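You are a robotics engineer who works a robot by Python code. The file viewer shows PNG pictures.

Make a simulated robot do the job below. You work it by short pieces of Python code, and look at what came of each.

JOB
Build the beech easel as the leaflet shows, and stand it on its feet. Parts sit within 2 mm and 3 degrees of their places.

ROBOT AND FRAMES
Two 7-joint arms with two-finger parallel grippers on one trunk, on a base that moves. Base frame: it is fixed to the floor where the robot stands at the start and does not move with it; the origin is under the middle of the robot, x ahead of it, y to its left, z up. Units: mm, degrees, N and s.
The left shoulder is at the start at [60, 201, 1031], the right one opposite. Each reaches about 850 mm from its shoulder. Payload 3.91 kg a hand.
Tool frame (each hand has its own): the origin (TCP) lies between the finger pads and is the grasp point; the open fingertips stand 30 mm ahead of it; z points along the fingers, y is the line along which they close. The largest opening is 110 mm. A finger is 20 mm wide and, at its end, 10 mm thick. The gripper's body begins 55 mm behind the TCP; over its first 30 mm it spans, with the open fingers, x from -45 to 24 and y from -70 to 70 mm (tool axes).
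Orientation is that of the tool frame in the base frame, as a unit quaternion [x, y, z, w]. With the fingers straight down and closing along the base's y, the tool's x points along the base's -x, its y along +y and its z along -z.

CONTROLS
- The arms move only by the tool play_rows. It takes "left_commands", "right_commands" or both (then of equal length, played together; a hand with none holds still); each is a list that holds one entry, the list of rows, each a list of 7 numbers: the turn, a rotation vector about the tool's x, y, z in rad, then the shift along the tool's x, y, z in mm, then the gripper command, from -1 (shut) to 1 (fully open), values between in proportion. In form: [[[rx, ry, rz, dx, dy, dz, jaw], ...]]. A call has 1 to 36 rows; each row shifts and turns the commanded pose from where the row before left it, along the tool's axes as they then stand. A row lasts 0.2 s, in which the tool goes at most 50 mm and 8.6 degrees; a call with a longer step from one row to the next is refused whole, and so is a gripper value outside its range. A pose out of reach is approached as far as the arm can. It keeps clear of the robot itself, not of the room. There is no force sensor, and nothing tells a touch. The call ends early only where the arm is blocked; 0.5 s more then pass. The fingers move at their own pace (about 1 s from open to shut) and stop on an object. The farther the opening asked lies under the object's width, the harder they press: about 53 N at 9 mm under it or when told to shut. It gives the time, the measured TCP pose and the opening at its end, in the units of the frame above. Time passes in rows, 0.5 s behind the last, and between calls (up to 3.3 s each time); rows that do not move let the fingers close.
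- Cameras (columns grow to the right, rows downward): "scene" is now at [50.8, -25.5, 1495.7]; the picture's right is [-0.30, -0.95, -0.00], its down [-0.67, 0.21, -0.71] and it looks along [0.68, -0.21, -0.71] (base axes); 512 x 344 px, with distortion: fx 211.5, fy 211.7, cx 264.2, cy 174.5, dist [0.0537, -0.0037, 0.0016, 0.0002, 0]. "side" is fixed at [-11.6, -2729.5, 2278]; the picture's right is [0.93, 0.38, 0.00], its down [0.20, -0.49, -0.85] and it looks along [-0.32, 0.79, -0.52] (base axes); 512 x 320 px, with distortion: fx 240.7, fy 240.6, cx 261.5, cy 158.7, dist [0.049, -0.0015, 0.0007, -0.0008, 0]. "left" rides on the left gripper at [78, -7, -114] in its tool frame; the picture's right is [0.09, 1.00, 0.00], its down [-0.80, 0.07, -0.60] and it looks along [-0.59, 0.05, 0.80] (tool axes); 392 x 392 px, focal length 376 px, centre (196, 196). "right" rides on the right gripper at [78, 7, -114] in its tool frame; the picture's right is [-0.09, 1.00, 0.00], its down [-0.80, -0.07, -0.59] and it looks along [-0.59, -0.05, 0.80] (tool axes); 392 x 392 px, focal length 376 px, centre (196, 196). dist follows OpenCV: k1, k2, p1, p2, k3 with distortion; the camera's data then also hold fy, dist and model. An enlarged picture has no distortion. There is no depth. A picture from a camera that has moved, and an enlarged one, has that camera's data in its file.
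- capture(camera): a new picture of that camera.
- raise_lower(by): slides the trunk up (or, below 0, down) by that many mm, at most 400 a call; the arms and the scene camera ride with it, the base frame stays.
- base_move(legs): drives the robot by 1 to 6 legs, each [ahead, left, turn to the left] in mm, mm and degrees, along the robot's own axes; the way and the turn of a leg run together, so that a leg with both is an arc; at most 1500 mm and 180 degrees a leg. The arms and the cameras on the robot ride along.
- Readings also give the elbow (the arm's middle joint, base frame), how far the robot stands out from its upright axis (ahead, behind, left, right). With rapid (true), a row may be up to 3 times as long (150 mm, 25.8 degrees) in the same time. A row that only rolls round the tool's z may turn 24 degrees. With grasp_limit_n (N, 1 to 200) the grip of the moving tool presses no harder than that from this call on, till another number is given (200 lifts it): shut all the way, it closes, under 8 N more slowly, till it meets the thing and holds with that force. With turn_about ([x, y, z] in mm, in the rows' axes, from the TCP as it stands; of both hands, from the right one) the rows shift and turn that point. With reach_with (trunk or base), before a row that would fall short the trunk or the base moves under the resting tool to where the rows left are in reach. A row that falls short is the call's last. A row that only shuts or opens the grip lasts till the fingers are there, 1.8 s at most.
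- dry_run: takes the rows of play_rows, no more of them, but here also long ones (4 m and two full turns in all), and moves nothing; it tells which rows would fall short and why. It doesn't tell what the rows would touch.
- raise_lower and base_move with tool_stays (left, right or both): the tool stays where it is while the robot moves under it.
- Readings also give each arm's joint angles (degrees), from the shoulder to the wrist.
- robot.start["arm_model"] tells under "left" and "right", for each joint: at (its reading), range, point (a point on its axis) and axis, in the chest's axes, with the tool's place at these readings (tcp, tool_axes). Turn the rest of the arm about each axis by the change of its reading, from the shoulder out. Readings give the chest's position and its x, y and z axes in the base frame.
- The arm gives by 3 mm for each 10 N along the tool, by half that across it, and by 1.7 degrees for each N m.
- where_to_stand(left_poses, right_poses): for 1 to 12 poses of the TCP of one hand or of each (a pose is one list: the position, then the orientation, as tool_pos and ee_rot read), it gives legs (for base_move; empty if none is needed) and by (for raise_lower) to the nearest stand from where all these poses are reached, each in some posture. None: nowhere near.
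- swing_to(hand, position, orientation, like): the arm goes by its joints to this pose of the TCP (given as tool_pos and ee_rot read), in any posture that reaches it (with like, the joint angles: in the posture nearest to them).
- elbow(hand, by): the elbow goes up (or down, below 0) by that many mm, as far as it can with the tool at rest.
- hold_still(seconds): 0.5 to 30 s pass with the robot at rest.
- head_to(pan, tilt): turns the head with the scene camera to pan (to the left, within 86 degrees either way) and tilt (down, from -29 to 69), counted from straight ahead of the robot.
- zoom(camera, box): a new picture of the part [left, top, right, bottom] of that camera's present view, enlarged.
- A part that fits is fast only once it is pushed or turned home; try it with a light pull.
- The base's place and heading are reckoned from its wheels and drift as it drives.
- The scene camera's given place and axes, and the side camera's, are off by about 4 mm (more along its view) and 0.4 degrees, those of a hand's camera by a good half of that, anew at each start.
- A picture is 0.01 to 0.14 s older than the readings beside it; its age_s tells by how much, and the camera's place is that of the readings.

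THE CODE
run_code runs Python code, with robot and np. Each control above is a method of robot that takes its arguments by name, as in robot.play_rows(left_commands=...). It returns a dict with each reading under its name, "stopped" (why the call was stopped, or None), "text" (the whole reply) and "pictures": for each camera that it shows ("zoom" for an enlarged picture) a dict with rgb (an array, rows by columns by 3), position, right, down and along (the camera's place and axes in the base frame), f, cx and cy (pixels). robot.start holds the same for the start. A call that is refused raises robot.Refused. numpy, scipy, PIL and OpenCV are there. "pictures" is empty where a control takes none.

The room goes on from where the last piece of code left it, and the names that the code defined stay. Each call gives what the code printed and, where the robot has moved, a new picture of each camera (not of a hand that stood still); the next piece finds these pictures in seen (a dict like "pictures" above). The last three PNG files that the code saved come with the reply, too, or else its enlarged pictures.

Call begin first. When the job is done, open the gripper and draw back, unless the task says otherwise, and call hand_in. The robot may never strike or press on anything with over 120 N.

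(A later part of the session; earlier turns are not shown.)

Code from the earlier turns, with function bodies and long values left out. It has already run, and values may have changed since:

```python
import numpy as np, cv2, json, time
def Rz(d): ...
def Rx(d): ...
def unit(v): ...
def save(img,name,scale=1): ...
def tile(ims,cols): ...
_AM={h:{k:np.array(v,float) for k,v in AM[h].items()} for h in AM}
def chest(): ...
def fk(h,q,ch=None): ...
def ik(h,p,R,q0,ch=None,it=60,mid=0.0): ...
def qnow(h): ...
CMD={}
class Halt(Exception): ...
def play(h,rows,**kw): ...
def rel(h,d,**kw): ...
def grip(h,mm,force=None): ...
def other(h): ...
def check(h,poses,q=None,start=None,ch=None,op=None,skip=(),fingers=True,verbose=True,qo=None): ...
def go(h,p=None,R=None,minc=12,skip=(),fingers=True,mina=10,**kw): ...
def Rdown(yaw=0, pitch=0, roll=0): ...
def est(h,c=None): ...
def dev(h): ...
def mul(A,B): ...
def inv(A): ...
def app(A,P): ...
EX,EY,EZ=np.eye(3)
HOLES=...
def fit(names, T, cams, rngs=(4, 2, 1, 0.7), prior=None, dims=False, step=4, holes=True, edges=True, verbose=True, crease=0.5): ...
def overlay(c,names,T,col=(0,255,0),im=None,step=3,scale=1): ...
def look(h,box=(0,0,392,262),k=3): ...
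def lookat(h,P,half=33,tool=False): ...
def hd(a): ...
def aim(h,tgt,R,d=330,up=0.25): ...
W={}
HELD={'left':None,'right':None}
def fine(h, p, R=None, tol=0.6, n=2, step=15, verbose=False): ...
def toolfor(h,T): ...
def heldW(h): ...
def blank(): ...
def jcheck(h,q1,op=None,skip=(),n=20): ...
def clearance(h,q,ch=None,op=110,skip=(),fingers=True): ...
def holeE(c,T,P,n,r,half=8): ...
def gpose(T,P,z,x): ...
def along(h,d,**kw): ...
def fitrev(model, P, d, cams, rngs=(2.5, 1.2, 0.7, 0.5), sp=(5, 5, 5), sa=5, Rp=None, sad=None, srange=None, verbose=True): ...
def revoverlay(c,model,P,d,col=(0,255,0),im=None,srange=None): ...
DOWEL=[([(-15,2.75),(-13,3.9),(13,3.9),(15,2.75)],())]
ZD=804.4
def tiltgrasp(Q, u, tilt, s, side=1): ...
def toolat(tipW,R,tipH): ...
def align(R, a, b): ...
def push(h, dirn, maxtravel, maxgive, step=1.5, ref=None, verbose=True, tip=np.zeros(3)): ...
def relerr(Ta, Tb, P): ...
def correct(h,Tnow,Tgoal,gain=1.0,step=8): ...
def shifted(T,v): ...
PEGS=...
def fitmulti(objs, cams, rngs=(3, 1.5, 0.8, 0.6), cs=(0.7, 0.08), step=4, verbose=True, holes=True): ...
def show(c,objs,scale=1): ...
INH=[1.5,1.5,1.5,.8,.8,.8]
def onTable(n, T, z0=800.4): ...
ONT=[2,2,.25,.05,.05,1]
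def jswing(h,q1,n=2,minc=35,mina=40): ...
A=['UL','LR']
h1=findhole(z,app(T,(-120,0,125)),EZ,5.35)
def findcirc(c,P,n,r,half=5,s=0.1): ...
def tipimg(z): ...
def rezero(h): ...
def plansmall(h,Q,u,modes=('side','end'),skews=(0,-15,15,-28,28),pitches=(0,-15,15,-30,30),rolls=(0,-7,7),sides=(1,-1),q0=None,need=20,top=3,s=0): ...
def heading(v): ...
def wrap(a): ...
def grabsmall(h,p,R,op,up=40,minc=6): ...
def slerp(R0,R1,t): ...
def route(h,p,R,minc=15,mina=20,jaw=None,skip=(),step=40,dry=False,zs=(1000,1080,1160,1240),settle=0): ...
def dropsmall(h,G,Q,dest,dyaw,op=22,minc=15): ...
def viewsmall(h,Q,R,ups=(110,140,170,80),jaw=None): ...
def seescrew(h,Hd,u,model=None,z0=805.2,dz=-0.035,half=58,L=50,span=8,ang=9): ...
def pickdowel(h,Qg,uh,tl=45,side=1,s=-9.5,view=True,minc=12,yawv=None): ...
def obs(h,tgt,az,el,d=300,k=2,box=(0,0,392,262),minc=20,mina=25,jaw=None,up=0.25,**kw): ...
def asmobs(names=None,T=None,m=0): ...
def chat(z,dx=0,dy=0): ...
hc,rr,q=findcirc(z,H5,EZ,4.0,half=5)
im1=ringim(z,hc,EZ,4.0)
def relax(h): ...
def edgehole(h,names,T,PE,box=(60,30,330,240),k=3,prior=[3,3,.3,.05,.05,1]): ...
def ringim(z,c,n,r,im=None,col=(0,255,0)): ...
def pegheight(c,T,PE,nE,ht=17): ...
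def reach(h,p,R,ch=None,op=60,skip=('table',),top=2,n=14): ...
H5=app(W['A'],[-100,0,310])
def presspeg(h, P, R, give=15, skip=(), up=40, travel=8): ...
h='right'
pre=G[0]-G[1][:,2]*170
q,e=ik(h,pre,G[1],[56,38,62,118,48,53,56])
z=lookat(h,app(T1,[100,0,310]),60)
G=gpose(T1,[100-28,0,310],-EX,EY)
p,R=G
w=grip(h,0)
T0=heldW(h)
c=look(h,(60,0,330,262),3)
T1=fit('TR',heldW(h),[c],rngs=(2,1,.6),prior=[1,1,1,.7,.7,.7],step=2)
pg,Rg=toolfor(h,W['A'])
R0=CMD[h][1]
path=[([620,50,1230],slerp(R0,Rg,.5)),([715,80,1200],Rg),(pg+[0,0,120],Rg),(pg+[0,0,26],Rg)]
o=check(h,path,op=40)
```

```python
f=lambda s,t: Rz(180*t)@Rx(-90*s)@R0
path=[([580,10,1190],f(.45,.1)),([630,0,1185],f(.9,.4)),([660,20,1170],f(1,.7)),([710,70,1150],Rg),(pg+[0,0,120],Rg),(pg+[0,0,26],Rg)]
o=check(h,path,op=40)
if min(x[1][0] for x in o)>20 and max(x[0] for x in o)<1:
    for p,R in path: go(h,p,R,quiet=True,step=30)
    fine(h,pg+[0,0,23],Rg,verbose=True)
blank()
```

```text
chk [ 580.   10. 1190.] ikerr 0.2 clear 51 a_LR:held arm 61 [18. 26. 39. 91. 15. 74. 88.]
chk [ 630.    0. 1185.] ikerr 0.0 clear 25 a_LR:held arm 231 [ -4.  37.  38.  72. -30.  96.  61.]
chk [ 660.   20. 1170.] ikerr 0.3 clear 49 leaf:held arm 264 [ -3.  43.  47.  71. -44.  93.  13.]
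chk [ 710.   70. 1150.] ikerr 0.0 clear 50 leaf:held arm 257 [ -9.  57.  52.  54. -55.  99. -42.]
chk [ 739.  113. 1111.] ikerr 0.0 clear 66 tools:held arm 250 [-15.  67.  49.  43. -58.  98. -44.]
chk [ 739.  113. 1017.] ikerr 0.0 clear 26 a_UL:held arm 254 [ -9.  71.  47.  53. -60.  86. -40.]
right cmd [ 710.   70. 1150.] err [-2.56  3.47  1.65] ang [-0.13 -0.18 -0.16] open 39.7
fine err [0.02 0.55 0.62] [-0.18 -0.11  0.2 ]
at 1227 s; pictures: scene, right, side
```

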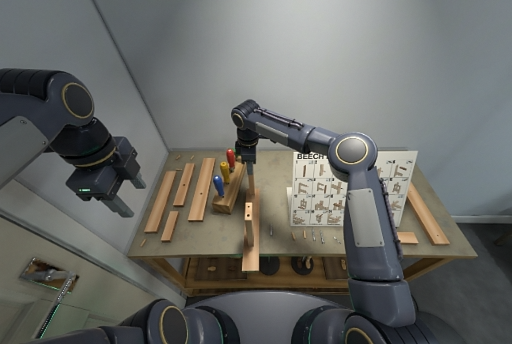

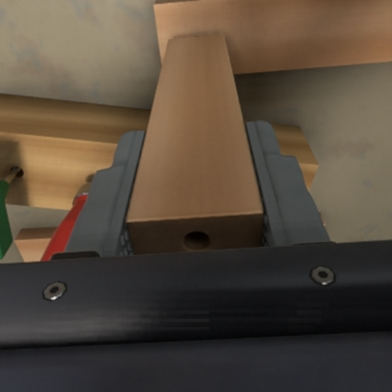

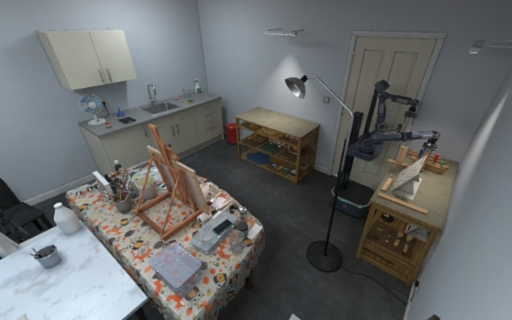

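```python
c1=obs('left',H5+[0,0,40],-24,28,420,k=3,box=(65,0,327,262))
c2=look(h,(65,0,327,131),3)
z1=lookat('left',H5+[0,0,15],33)
(Ta,Tt),cs=fitmulti([(A,W['A'],ONT),('TR',heldW(h),INH)],[c1,c2,z1],step=3)
print('rel',relerr(Tt,Ta,[-100,0,310]))
save(tile([show(cs[0],[(A,Ta),('TR',Tt)]),np.vstack([show(cs[1],[(A,Ta),('TR',Tt)]),tile([show(cs[2],[(A,Ta),('TR',Tt)])]*2,2)[:,:784].repeat(1,0) if False else np.zeros((1,786,3),np.uint8)])],2),'a.png');save(show(cs[2],[(A,Ta),('TR',Tt)]),'b.png',2)
```

```text
obj ['UL', 'LR'] d [ 0.57 -0.39  0.17 -0.02 -0.01 -0.04] n 331 med 0.10 inl 0.97
  obj ['TR'] d [-0.29  0.23  0.07  0.1   0.01 -0.52] n 324 med 0.05 inl 0.98
  cams [[-0.24, -0.09, -0.32, 0.04, 0.03, -0.01], [0.02, 0.23, -0.41, 0.01, 0.02, 0.03], [0.21, -0.14, -0.64, 0.04, 0.02, -0.03]]
rel (array([ 0.29,  0.22, 22.76]), array([-0.09, -0.02, -0.31]))
at 1232 s; pictures: scene, left, side, a.png, b.png
```

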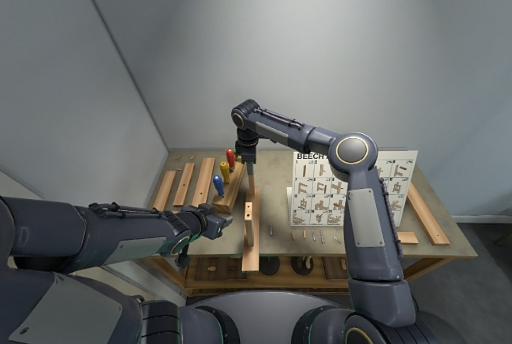

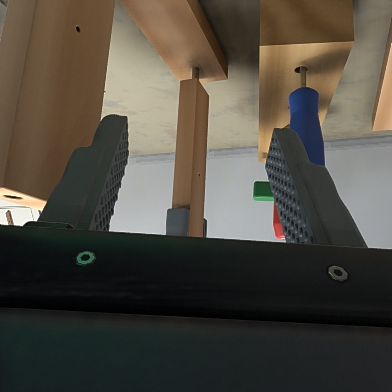

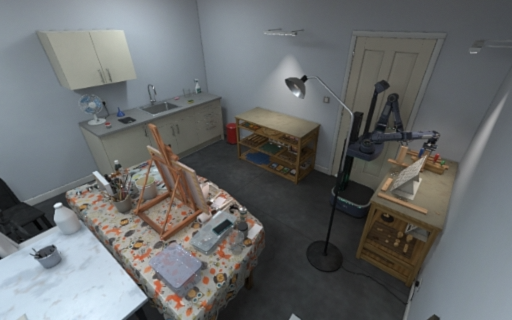

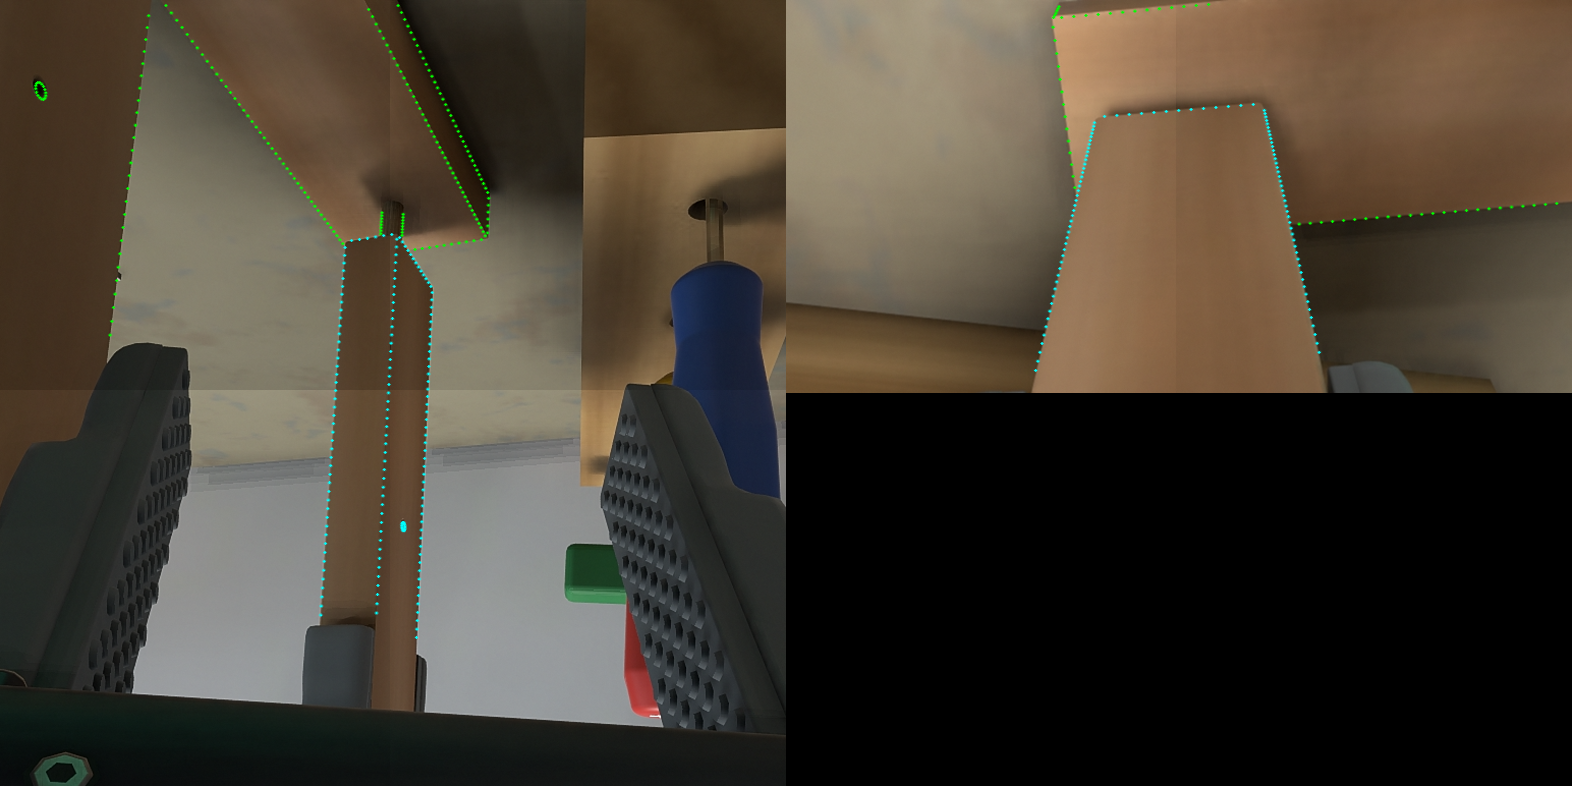

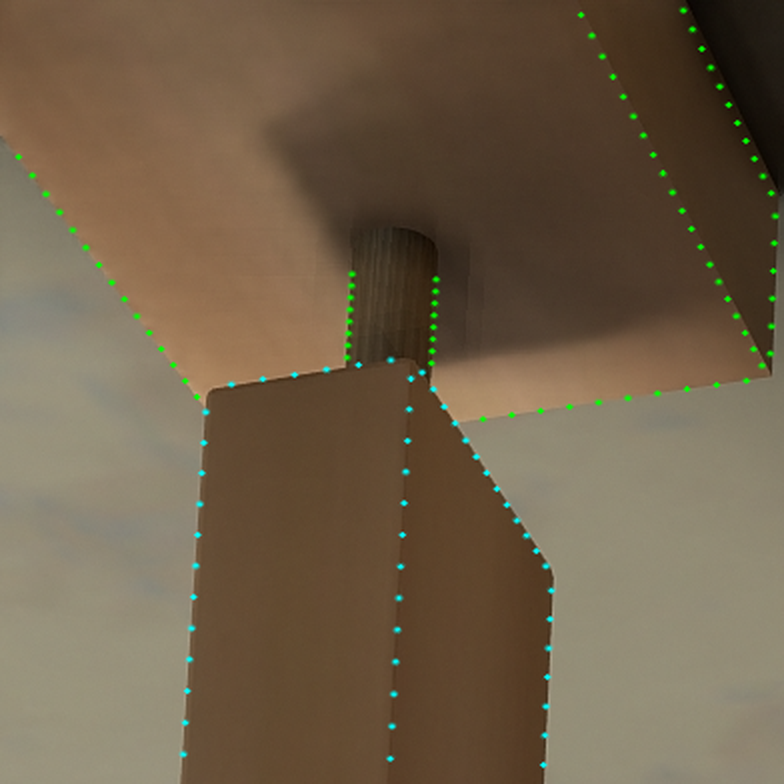

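```python
correct(h,Tt,shifted(Ta,[0,0,22.76]))
tip=app(HELD[h][1],[-100,0,310])
a,g=push(h,[0,0,-1],12,10,step=2,tip=tip)
z1=lookat('left',H5+[0,0,15],33);save(z1['rgb'],'a.png')
if a>9:
    a2,g2=push(h,[0,0,-1],12,14,step=2.5,tip=tip);print(a+a2,dev(h))
    z1=lookat('left',H5+[0,0,15],33);save(z1['rgb'],'b.png',2)
```

```text
cmd/went/give/side/ang: 2.0 2.3 -0.3 1.0 0.5 | 4.0 4.1 -0.1 1.0 0.4 | 6.0 6.6 -0.6 1.1 0.4 | 8.0 7.9 0.1 0.8 0.4 | 10.0 8.8 1.2 0.4 0.4 | 12.0 10.2 1.8 1.1 0.4 | 14.0 11.3 2.7 1.7 0.4 | 16.0 12.9 3.1 2.3 0.4
cmd/went/give/side/ang: 2.5 0.7 1.8 0.7 0.4 | 5.0 1.7 3.3 1.3 0.3 | 7.5 2.4 5.1 1.9 0.5 | 10.0 4.1 5.9 2.0 0.4 | 12.5 5.3 7.2 1.8 0.4 | 15.0 6.5 8.5 1.0 0.4 | 17.5 6.3 11.2 1.5 0.4 | 20.0 7.6 12.4 1.3 0.4 | 22.5 8.3 14.2 1.4 0.4
21.21610181512665 (array([-0.64,  2.12, 19.12]), array([-0.01, -0.35, -0.18]))
at 1242 s; pictures: scene, right, side, a.png, b.png
```

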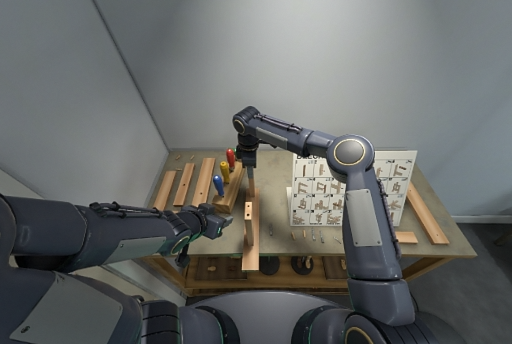

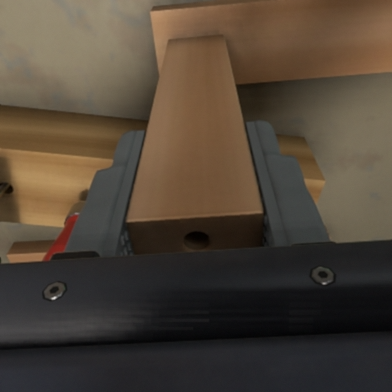

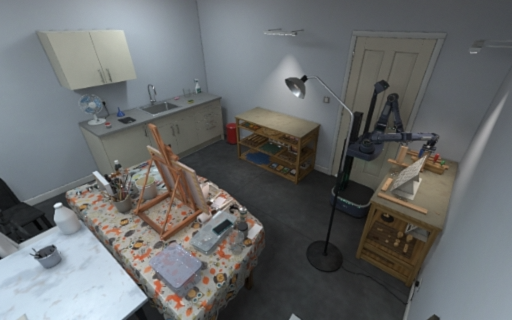

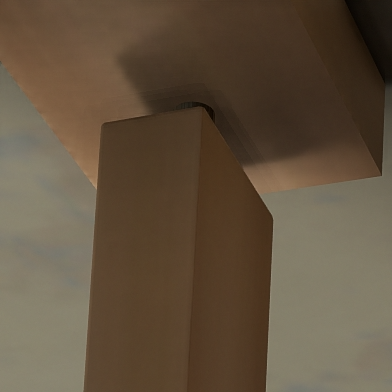

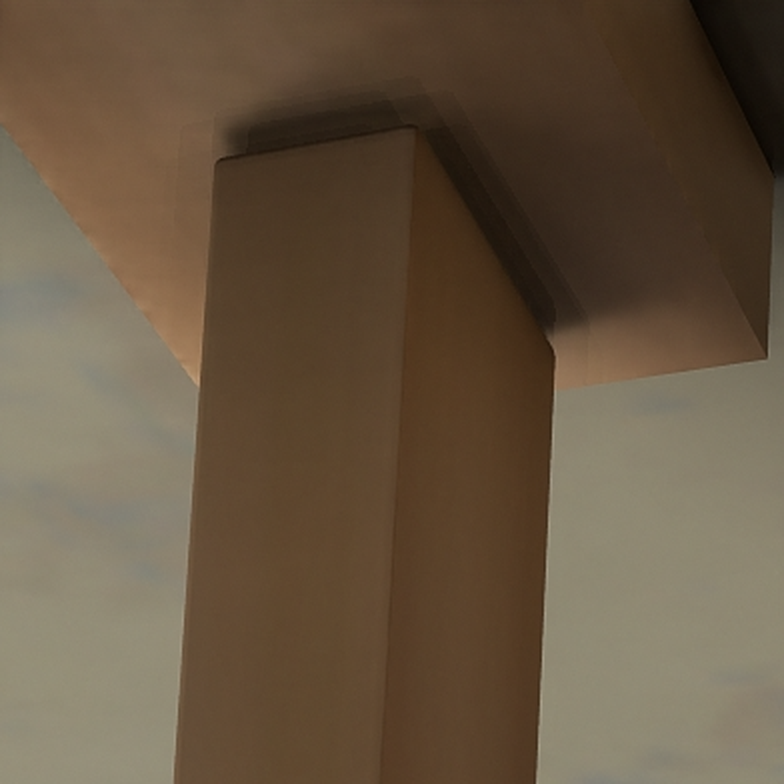

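```python
def gapfit(objs,cams,P):
    Ts,cs=fitmulti(objs,cams,step=3,verbose=False,rngs=(2.5,1.2,.7,.5));print('rel',relerr(Ts[1],Ts[0],P));return Ts,cs
a3,g3=push(h,[0,0,-1],4,6,step=2,tip=tip);print(a+a2+a3,dev(h))
z1=lookat('left',H5+[0,0,15],33);c2=look(h,(65,0,327,131),3)
Ts,cs=gapfit([(A,W['A'],ONT),('TR',heldW(h),INH)],[z1,c2],[-100,0,310])
save(z1['rgb'],'a.png',2)
```

```text
cmd/went/give/side/ang: 2.0 1.1 0.9 1.0 0.4 | 4.0 1.9 2.1 1.4 0.6 | 6.0 2.2 3.8 1.2 0.5 | 8.0 2.3 5.7 1.2 0.5 | 10.0 5.5 4.5 0.2 0.5
26.73323283928778 (array([-0.81,  1.53, 23.6 ]), array([ 0.24, -0.42, -0.21]))
rel (array([-0.18,  0.27, -3.93]), array([-0.06, -0.06,  0.09]))
at 1245 s; pictures: scene, right, side, a.png
```

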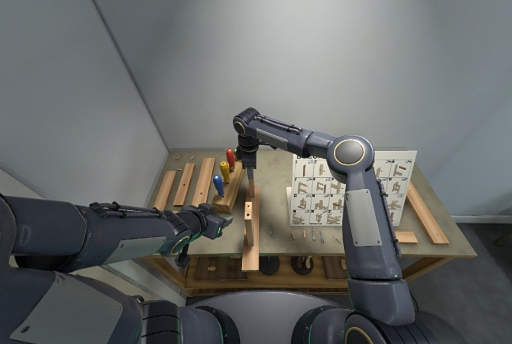

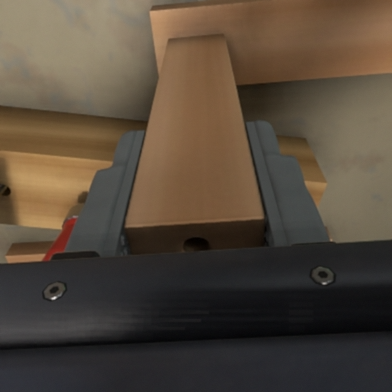

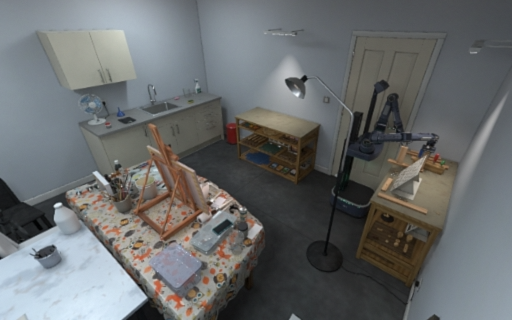

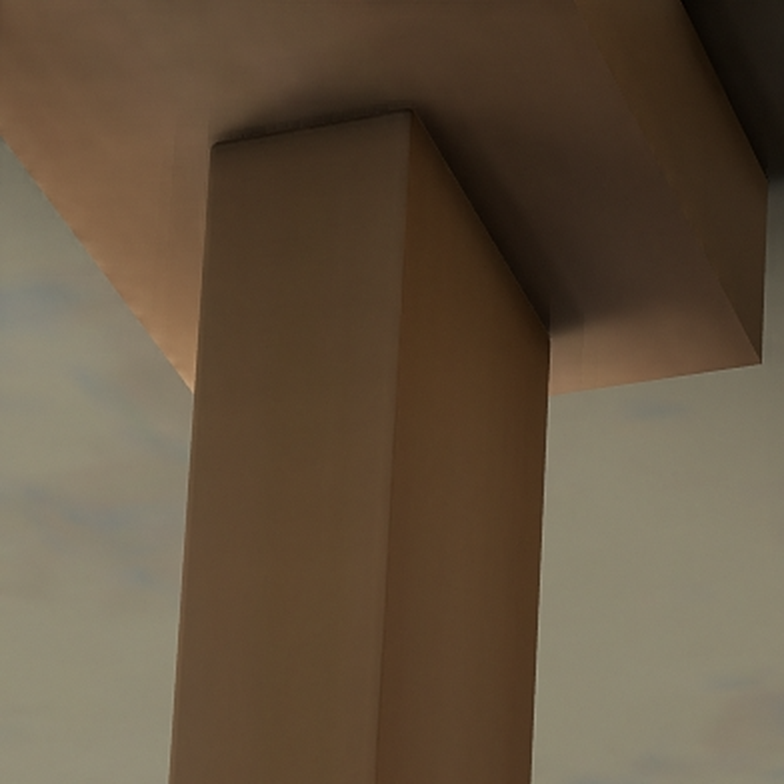

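```python
relax(h);grip(h,62);HELD[h]=None;along(h,-75,step=20,quiet=True,settle=1);rezero(h)
z1=lookat('left',H5+[0,0,15],33);c1=look('left',(65,0,327,262),3);c2=look(h,(65,0,327,200),3)
Ts,cs=gapfit([(A,W['A'],ONT),('TR',W['A'],INH)],[z1,c1,c2],[-100,0,310]);print(relerr(Ts[1],Ts[0],[100,0,310]))
save(show(cs[0],[(A,Ts[0]),('TR',Ts[1])]),'a.png',2);save(show(cs[2],[(A,Ts[0]),('TR',Ts[1])]),'b.png')
```

```text
right opening 61.7
rel (array([-0.17, -0.06, -1.19]), array([ 0.17,  0.03, -0.34]))
(array([-0.06, -0.66, -1.19]), array([ 0.17,  0.03, -0.34]))
at 1248 s; pictures: scene, right, side, a.png, b.png
```

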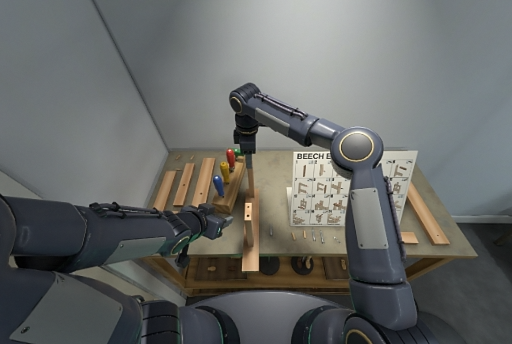

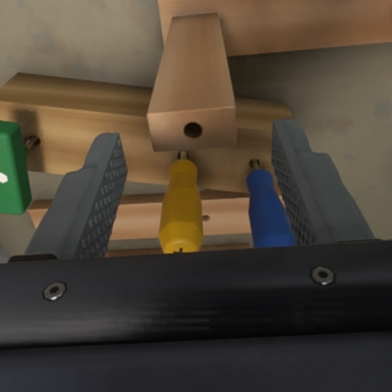

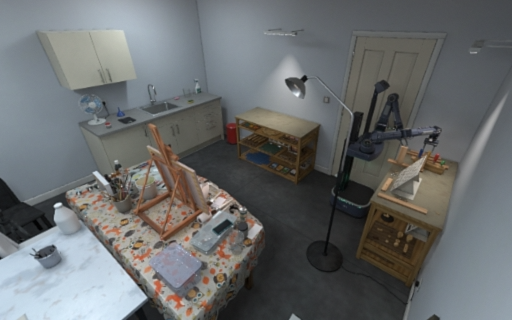

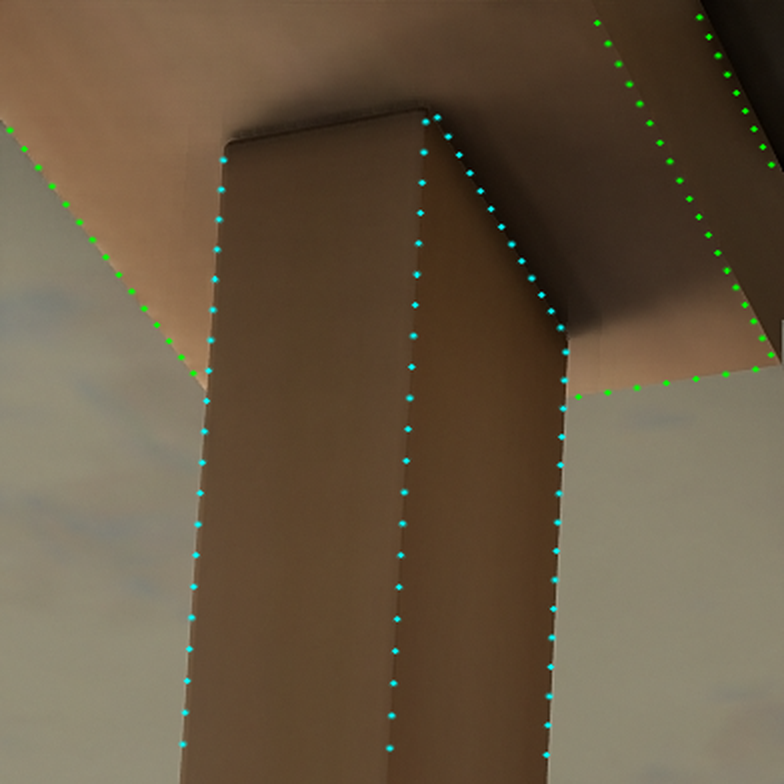

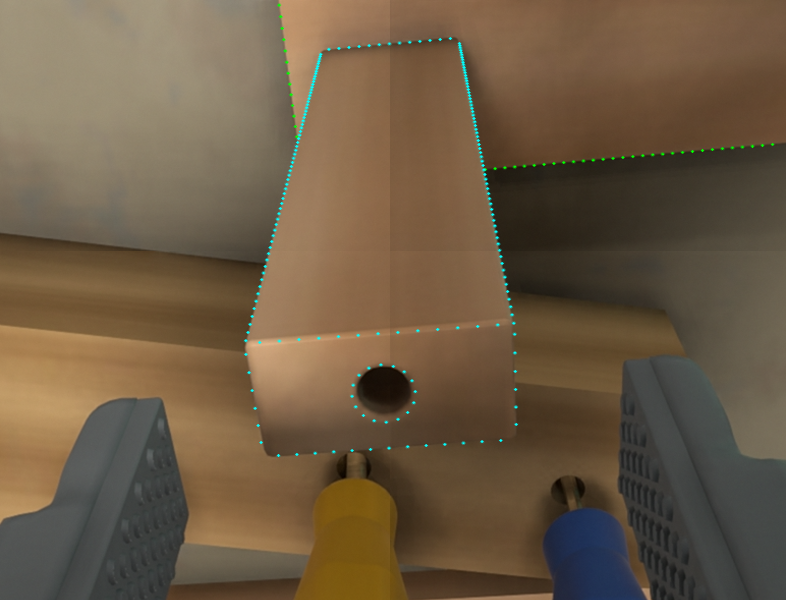

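```python
A=['UL','LR','TR'];PEGS['UL']=[];W['A']=W['UL']=W['LR']=W['TR']=onTable(A,Ts[0]);asmobs(A,W['A'])
HOLES['TR']=HOLES['TR'][1:];HOLES['LR']=[x for x in HOLES['LR'] if x[0][0]>-50]
go('right',[700,60,1150],quiet=True);route('right',[520,-330,1220],Rdown(30,10))
route('left',[470,200,1150],Rdown(0,0),jaw=24)
for Qg,a in (((554.3,-48.1),15),((562,-90),0)):
    p,R=tiltgrasp(np.array([*Qg,ZD]),hd(a),45,-9.5);reach('left',p,R,op=24,top=3)
H7=[app(W['A'],[100,0,95]),app(W['A'],[100,0,310])]
for H in H7:
  for yaw in (90,135):
    print('yaw',yaw);reach('left',H+[0,0,40],Rdown(yaw,-45),op=8,top=2,skip=('a_LR','a_TR'))
print(qnow('left'))
```

```text
left [531. -54. 829.]
[-48.  82.  13. 100.  81. -66. -24.] margin 36 clear 32 leaf:f elbow [ 451.   46. 1247.]
[-33.  87.  28. 100.  70. -82. -29.] margin 31 clear 32 leaf:f elbow [ 508.   93. 1196.]
[ -32.   88.   30.  100. -112.   84.  151.] margin 21 clear 32 leaf:f elbow [ 513.   98. 1190.]
left [538. -90. 829.]
[-33.  87.  28. 101.  61. -75. -37.] margin 31 clear 31 leaf:f elbow [ 508.   94. 1199.]
[ -30.   89.   31.  101. -122.   79.  141.] margin 29 clear 31 leaf:f elbow [ 518.  105. 1184.]
[-23.  94.  39. 101.  52. -87. -45.] margin 24 clear 31 leaf:f elbow [ 536.  130. 1142.]
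yaw 90
left [ 524.  112. 1060.]
[ -8.  17.  -1. 123.  39.  43.  67.] margin 29 clear 129 tools:0 elbow [ 328.  360. 1425.]
[ 33.  24.  46. 123.  13.  36.  90.] margin 29 clear 65 leftwall:85 elbow [ 341.  437. 1384.]
yaw 135
left [ 524.  112. 1060.]
[ -40.    9.  -21.  141.  -63.   -6. -146.] margin 11 clear 128 shoulders elbow [ 267.  345. 1443.]
[-28.   8.  -8. 141. 130.   4.  21.] margin 11 clear 128 shoulders elbow [ 271.  355. 1440.]
yaw 90
left [ 739.  114. 1060.]
[-2. 46.  2. 74. 27. 61. 81.] margin 54 clear 72 tools:45 elbow [ 469.  334. 1343.]
[11. 48. 26. 74.  7. 58. 93.] margin 57 clear 72 tools:45 elbow [ 474.  385. 1313.]
yaw 135
left [ 739.  114. 1060.]
[-16.  34.  -8.  99.  41.  18. 104.] margin 53 clear 74 tools:45 elbow [ 409.  309. 1398.]
[ -7.  34.   4.  99.  21.  15. 121.] margin 51 clear 74 tools:45 elbow [ 415.  337. 1389.]
[-114.7   17.4  -97.3  116.4   -2.1   71.4   17.4]
at 1255 s; pictures: scene, right, left, side
```

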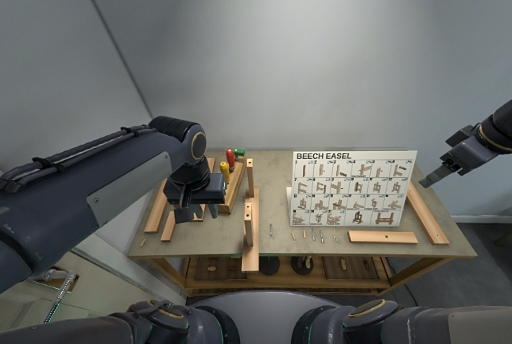

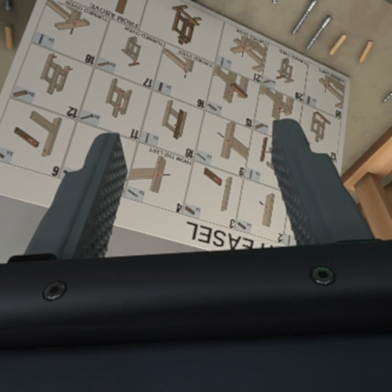

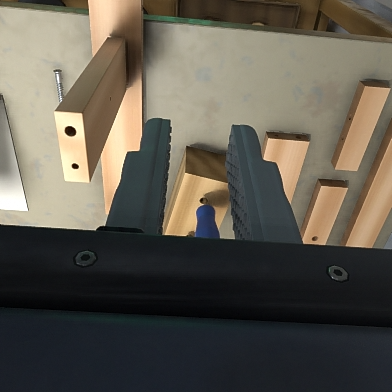

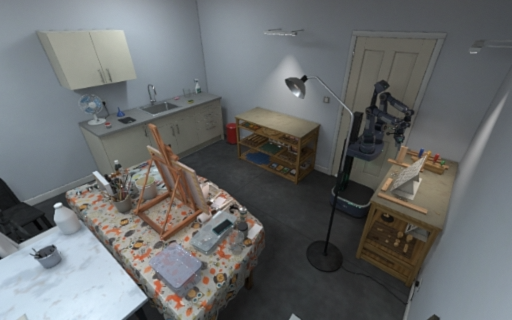

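```python
src='''
def goodq(h,p,R,op=60,skip=(),n=16,ch=None,q0=None,wd=0.03):
    rg=_AM[h]['range'];rs=np.random.RandomState(1);sg=1 if h=='right' else -1;q0=qnow(h) if q0 is None else q0;out=[]
    seeds=[q0]+[np.array([a*sg,b,c*sg,100,d,e,f],float) for a,b,c in ((-10,35,15),(25,45,45)) for d,e in ((0,60),(70*sg,40),(-50*sg,60),(0,-50)) for f in (-70,70)]
    for s in seeds:
        q,e=ik(h,np.array(p,float),R,s,ch,it=50)
        if e>1:continue
        m=np.minimum(q-rg[:,0],rg[:,1]-q).min();cl=clearance(h,q,ch,op,skip);el=fk(h,q,ch)[2];cp,cR=ch if ch is not None else chest()
        outw=-sg*((el[3]-el[1])@cR[:,1])
        out.append((min(m,30)+min(cl[0],60)/2+min(outw,60)*0.1+min(abs(q[5]),25)*0.4-wd*np.abs(q-q0).sum()-(8 if q[5]<0 else 0)-max(0,abs(q[0])-70)*0.3,q,cl))
    out.sort(key=lambda t:-t[0]);return out
def renorm(h,p=None,R=None,like=None,**kw):
    p=CMD[h][0] if p is None else np.array(p,float);R=CMD[h][1] if R is None else R
    cands=[ik(h,p,R,like)[0]] if like is not None else [o[1] for o in goodq(h,p,R,wd=0.01)]
    for q in cands:
        w,aa,zmin=jcheck(h,q,n=30)
        if w[0]>=kw.get('minc',35) and aa>=kw.get('mina',40):
            n=int(np.ceil(np.abs(q-qnow(h)).max()/70));jswing(h,q,n=max(1,n),**kw);return
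    raise Halt('no swing')
'''
open('/workdir/lib42.py','w').write(src);exec(src)
renorm('left',[480,330,1200],Rdown(-20,0))
h='right';Qg=np.array([554.3,-48.1,ZD]);R=Rdown(15,0);pv=aim(h,Qg,R,280,0.3)
qv=goodq(h,pv,R,24)[0][1];print(qv.round())
for tl in (15,25,35):
    p,Rt=tiltgrasp(Qg,hd(15),tl,-9.5);print('tilt',tl);check(h,[(p+[0,0,45],Rt),(p,Rt)],q=qv,start=(pv,R),op=24,skip=('table',))
    for H in H7:
        for yaw in (-90,-115,-135):
            o=goodq(h,H+[0,0,30],Rdown(yaw,tl-90),8,('a_LR','a_TR'));print('   ',yaw,o[0][1].round(),o[0][2])
```

```text
jswing (110.46808807576939, 'a_LR:f') arm 279 zmin 1130
swing left err [0.15 0.3  0.39] [0.2  0.   0.25] J [-55.    3.8 -42.9 111.8 -10.7  78.1   3.6] elbow [ 239.45  362.   1444.2 ]
swing left err [ 0.49 -0.29 -0.64] [ 0.08 -0.01 -0.04] J [  2.   -9.7   8.3 106.5 -18.7  85.5 -11.7] elbow [ 169.21  375.44 1432.2 ]
[ 11.  38.  36. 119. -55.  52.  48.]
tilt 15
chk [547. -50. 877.] ikerr 0.2 clear 45 leaf:f arm 279 [   5.   46.   19.  128. -101.   31.   88.]
chk [547. -50. 832.] ikerr 0.0 clear 24 leaf:f arm 279 [   7.   55.   17.  126. -115.   33.   99.]
    -90 [ 28.  49.  44. 124.  64.  26.  33.] (128.11716447575395, 'platform')
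    -115 [ 22.  47.  44. 139. 150.  35. -39.] (109.58696402669926, 'platform')
    -135 [ 13.  56.  49. 145.   4. -66. 120.] (93.22925269418005, 'platform')
    -90 [17. 66. 41. 75. 25. 47. 75.] (-17.385895487483662, 'leaf:73')
    -115 [ 4. 51. 18. 96. 92. 32. 30.] (30.611862375161323, 'leaf:73')
    -135 [ 19.  60.  47. 106.  -5. -26. 120.] (46.95281546118032, 'leaf:14')
tilt 25
chk [542. -51. 877.] ikerr 0.1 clear 48 leaf:f arm 279 [  10.   48.   22.  135. -130.   39.  113.]
chk [542. -51. 832.] ikerr 0.0 clear 26 leaf:f arm 279 [  13.   58.   21.  133. -140.   44.  117.]
    -90 [ 10.  36.  27. 124.  67.  31.  40.] (134.67873263317597, 'platform')
    -115 [  2.  33.  27. 138. 145.  29. -17.] (120.04396836313744, 'platform')
    -135 [   5.   42.   46.  143. -161.   51.  -55.] (107.55304769387281, 'platform')
    -90 [14. 63. 41. 74. 12. 46. 87.] (8.938252427956186, 'leaf:73')
    -115 [-3. 48. 13. 94. 77. 26. 50.] (34.274806743404305, 'leaf:14')
    -135 [ 26.  71.  67. 104.  47. -32.  59.] (52.90903966731347, 'leaf:14')
tilt 35
chk [536. -53. 876.] ikerr 0.2 clear 51 leaf:f arm 279 [  16.   54.   24.  141. -150.   53.  125.]
chk [536. -53. 831.] ikerr 0.0 clear 29 leaf:f arm 279 [  18.   64.   20.  137. -159.   58.  127.]
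    -90 [ -2.  31.  19. 122.  56.  29.  57.] (141.69207903238004, 'platform')
    -115 [  27.   46.   65.  134. -125.   22. -111.] (128.1793533095765, 'platform')
    -135 [  -2.   33.   41.  139. -144.   36.  -61.] (120.40110055592271, 'platform')
    -90 [ 11.  60.  41.  73.   0.  48. 100.] (34.98142792364358, 'leaf:73')
    -115 [-4. 47. 16. 91. 42. 21. 86.] (44.92452764073923, 'leaf:14')
    -135 [  10.   52.   43.   99. -109.   17. -121.] (59.48560260903728, 'leaf:14')
at 1261 s; pictures: scene, left, side
```

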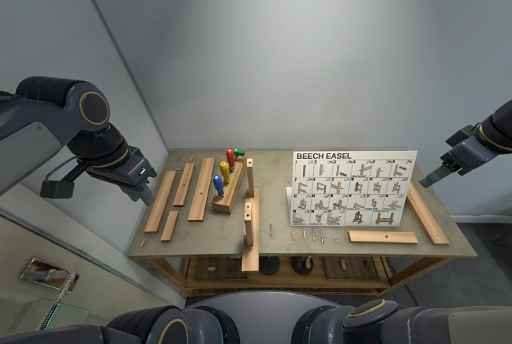

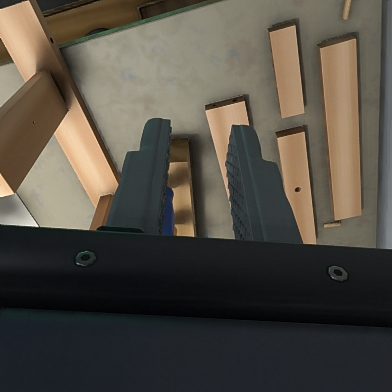

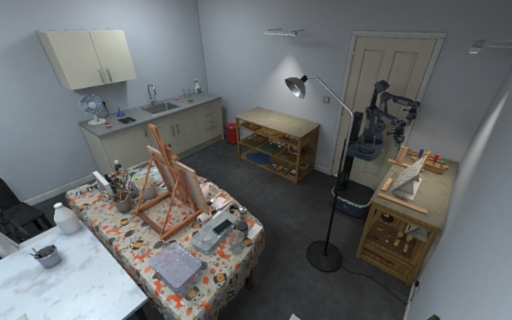

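```python
h='right'
route(h,pv,R,jaw=24,settle=2);print(qnow(h))
tipH,dh=pickdowel(h,Qg,hd(15),tl=35,s=-11,view=False)
go(h,CMD[h][0]+[-10,-40,120],quiet=True);go(h,[520,-90,1150],quiet=True);print(qnow(h))
H=H7[1];Ri=align(Rdown(-105,-55),dh,-EZ);pi=toolat(H+[0,0,12],Ri,tipH)[0]
renorm(h,pi+[-30,-20,100],Ri,like=[0,45,25,90,25,45,90])
```

```text
[ 17.6  41.7  44.7 119.6 -60.6  56.6  53. ]
fitrev d [ 0.03 -0.03 -0.08 -0.02  0.24] sd [0.1  0.03 0.27 0.1  0.17] n 120 med 0.05 inl 1.00
dowel [554.02 -48.69 804.32] 15.181953571525318
[1.12 0.42 0.35] [  23.7   58.    31.7  141.3 -149.2   58.2  117.9]
touch: travel 3 give 1.87 z-plan 0.54
xy err [0.04 0.14 1.16]
right opening 6.3
right opening 6.2
opening 6.2 centre [-0.73  0.   34.39] dir [-0.82  0.    0.58]
[  7.  -14.9  27.6 131.4 -22.2  35.   15.2]
jswing (105.482312032604, 'leaf:51') arm 238 zmin 1150
swing right err [ 1.15 -0.1   0.09] [-0.12 -0.    0.14] J [  4.5   8.4  24.9 109.7   1.5  39.2  58.2] elbow [ 274.04 -257.96 1430.6 ]
swing right err [ 0.12  0.39 -0.26] [ 0.1   0.11 -0.01] J [ 0.6 31.7 20.  88.4 27.2 42.9 99.8] elbow [ 401.39 -243.25 1387.2 ]
at 1283 s; pictures: scene, right, side, a.png
```

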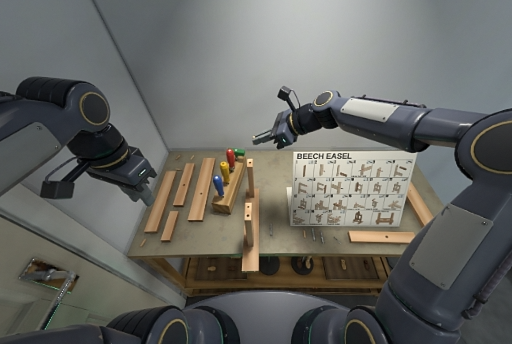

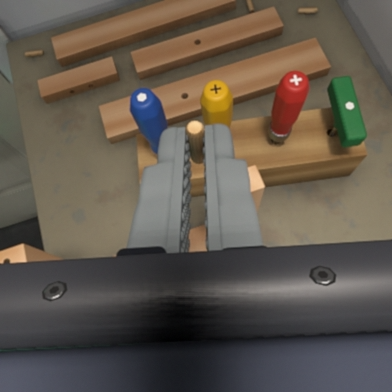

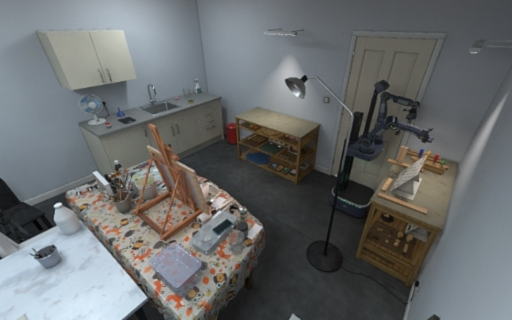

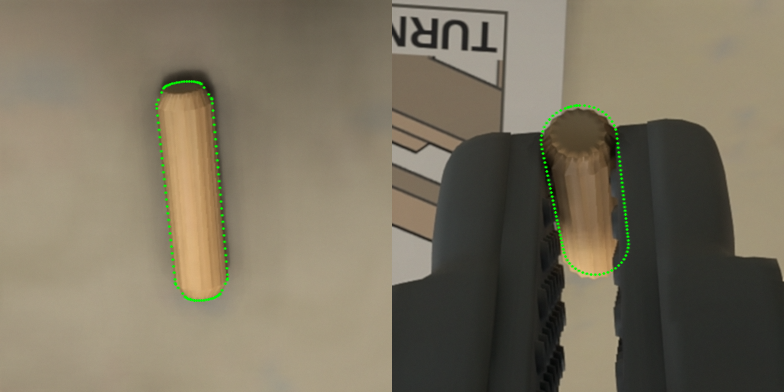

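```python
src='''
def seehole(h,H,Ri,tipH,r,off=24,up=13,skip=(),n=EZ):
    bk=-unit([Ri[0,2],Ri[1,2],0]);p=toolat(H+n*up+bk*off,Ri,tipH)[0]
    go(h,p+n*25,Ri,quiet=True,step=25,minc=8,skip=skip,settle=1);rezero(h);go(h,p,Ri,quiet=True,step=12,minc=5,skip=skip,settle=2);rezero(h)
    z=lookat(h,H,45);hc,rr,q=findcirc(z,H,n,r,half=5);print('hole',hc-H,'r %.2f q %.2f'%(rr,q))
    if q<0.5: save(ringim(z,hc,n,r),'a.png');raise Halt('hole not found')
    return hc,z
def hover(h,hc,tipH,up=3.5,n=EZ,it=3):
    rel(h,hc+n*(up+3)-app(est(h),tipH),step=8,quiet=True,settle=1)
    for i in range(it):
        e=hc+n*up-app(est(h),tipH)
        if i and np.linalg.norm(e-n*(e@n))<0.45:break
        rel(h,e*0.9,step=3,quiet=True,settle=2)
    print('hover err',app(est(h),tipH)-hc)
'''
open('/workdir/lib43.py','w').write(src);exec(src)
hc,z=seehole(h,H,Ri,tipH,4.8);im1=ringim(z,hc,EZ,4.8)
hover(h,hc,tipH)
c1=obs('left',H+[0,0,5],-20,25,330,k=1);z1=lookat('left',H+[0,0,10],40)
Pd,dd=fitrev(DOWEL,app(est(h),tipH-15*dh),est(h)[1]@dh,[z1],sp=(1,1,1),sa=2);h1,rr,q=findcirc(z1,hc,EZ,4.8);print('obs: tip-hole',Pd+15*dd-h1,dd,q)
save(tile([im1,ringim(z1,h1,EZ,4.8,revoverlay(z1,DOWEL,Pd,dd))],2),'a.png',1.5)
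```

```text
hole [-3.33 -1.08  0.  ] r 4.80 q 0.25
Traceback (most recent call last):
  File "code152", line 17, in <module>
    hc,z=seehole(h,H,Ri,tipH,4.8);im1=ringim(z,hc,EZ,4.8)
         ~~~~~~~^^^^^^^^^^^^^^^^^
Halt: hole not found
at 1286 s; pictures: scene, right, side, a.png
```

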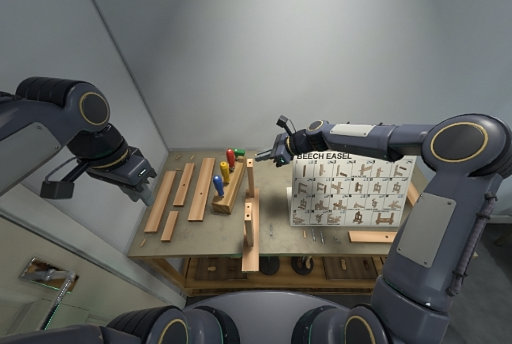

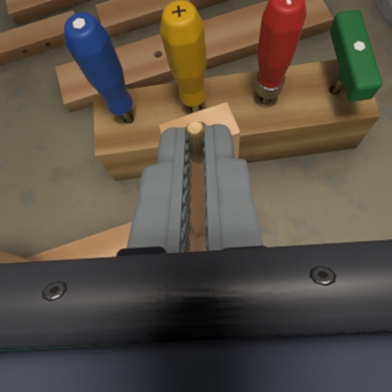

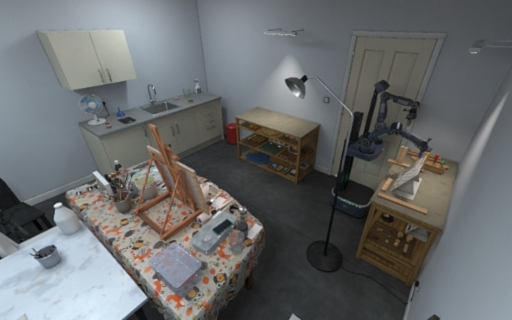

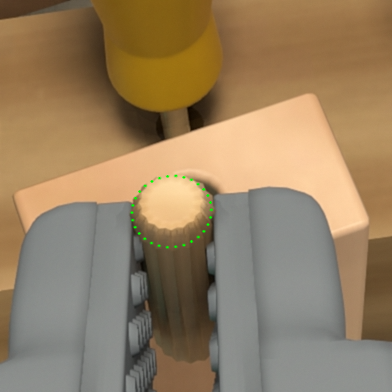

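```python
hc,z=seehole(h,H,Ri,tipH,4.8,off=38,up=11);im1=ringim(z,hc,EZ,4.8)
hover(h,hc,tipH,up=5)
c1=obs('left',H+[0,0,5],-20,25,330,k=1);z1=lookat('left',H+[0,0,10],40)
Pd,dd=fitrev(DOWEL,app(est(h),tipH-15*dh),est(h)[1]@dh,[z1],sp=(1,1,1),sa=2);h1,rr,q=findcirc(z1,hc,EZ,4.8);print('obs: tip-hole',Pd+15*dd-h1,dd,q)
save(tile([im1,ringim(z1,h1,EZ,4.8,revoverlay(z1,DOWEL,Pd,dd))],2),'a.png',1.5)
```

```text
hole [-1.03 -1.34  0.  ] r 4.64 q 0.50
hover err [-0.34  0.26  5.99]
fitrev d [ 0.14 -0.37  0.46  0.18 -0.54] sd [0.82 0.27 0.36 0.44 0.8 ] n 64 med 0.01 inl 1.00
obs: tip-hole [ 1.25 -2.46  6.71] [ 0.01 -0.   -1.  ] 0.375
at 1292 s; pictures: scene, right, left, side, a.png
```

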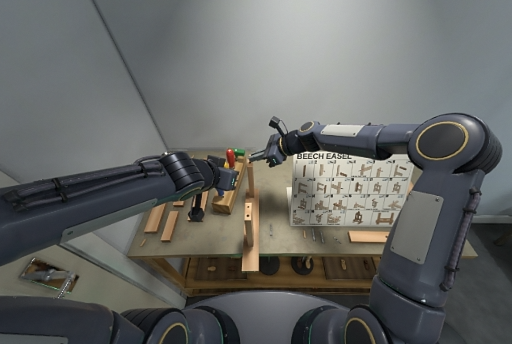

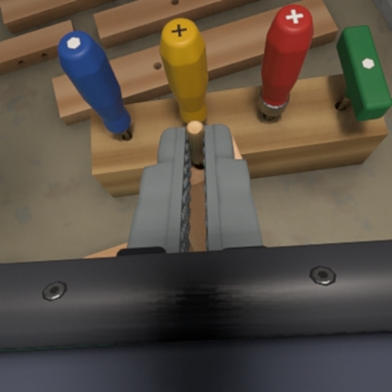

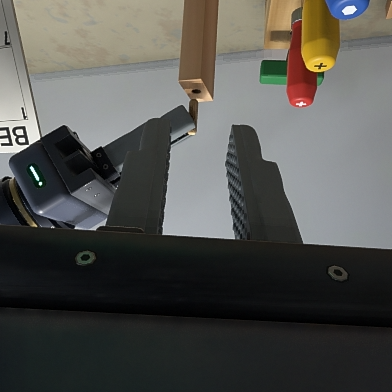

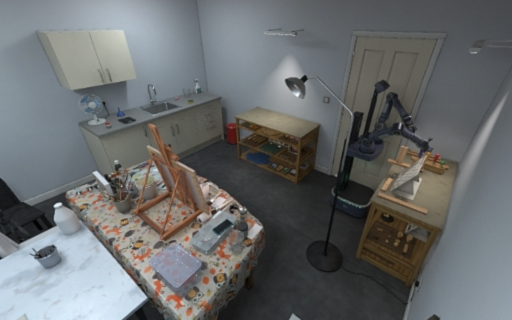

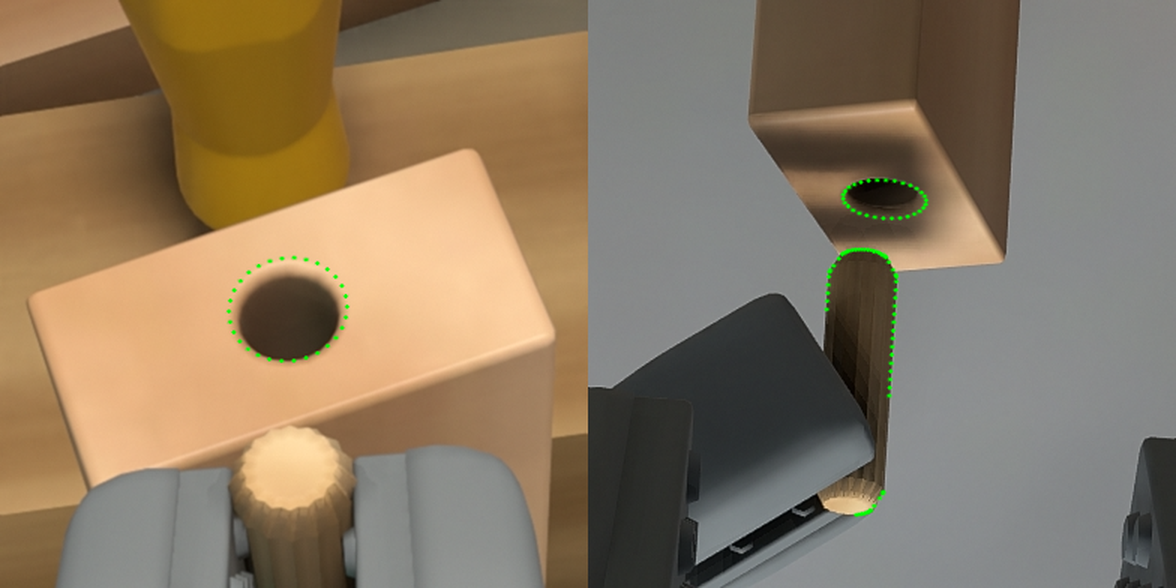

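```python
src='''
def sideerr(h,names,T,PE,tipH,dh,model=None,half=40,n=EZ,L=15):
    o=other(h);model=model or DOWEL;H=app(T,PE);z=lookat(o,H+n*8,half)
    Tn=fit(names,T,[z],rngs=(3,1.5,.7,.5),prior=[2,2,1,.1,.1,.5],holes=False,step=2,verbose=False);hh=app(Tn,PE)
    Pd,dd=fitrev(model,app(est(h),tipH-L*dh),est(h)[1]@dh,[z],sp=(1,1,1),sa=2,verbose=False)
    e=Pd+L*dd-hh;l=unit(np.cross(n,hh-z['position']))
    print('  side err %.2f'%(e@l),'dir',l,'gap %.1f'%(e@n),'tilt %.1f'%np.degrees(dd@l))
    return (e@l)*l,e@n,revoverlay(z,model,Pd,dd,im=overlay(z,names,Tn))
def sidealign(h,names,T,PE,tipH,dh,tol=0.45,it=3,**kw):
    for i in range(it):
        e,gap,im=sideerr(h,names,T,PE,tipH,dh,**kw)
        if np.linalg.norm(e)<tol:break
        rel(h,-e*0.9,quiet=True,settle=2)
    return gap,im
'''
open('/workdir/lib44.py','w').write(src);exec(src)
gap,im=sidealign(h,['TR'],W['A'],[100,0,310],tipH,dh)
a,g=push(h,[0,0,-1],gap+7,6,step=1.5,tip=tipH)
z1=lookat('left',H+[0,0,10],40);save(tile([im,z1],2),'a.png',1.5)
```

```text
side err -1.68 dir [ 0.31  0.95 -0.  ] gap 7.2 tilt 0.0
  side err -0.55 dir [ 0.31  0.95 -0.  ] gap 7.3 tilt -0.1
  side err 0.61 dir [ 0.31  0.95 -0.  ] gap 6.5 tilt -0.1
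cmd/went/give/side/ang: 1.5 1.7 -0.2 0.3 0.1 | 3.0 2.5 0.5 0.7 0.1 | 4.5 3.3 1.2 0.6 0.2 | 6.0 6.1 -0.1 0.9 0.2 | 7.5 7.4 0.1 1.2 0.1 | 9.0 9.2 -0.2 0.3 0.2 | 10.5 9.5 1.0 0.4 0.2 | 12.0 10.4 1.6 0.5 0.2 | 13.5 11.3 2.2 0.5 0.3 | 15.0 12.4 2.6 0.9 0.3 | 16.5 12.6 3.9 0.6 0.4 | 18.0 13.5 4.5 0.5 0.4
at 1300 s; pictures: scene, right, side, a.png
```

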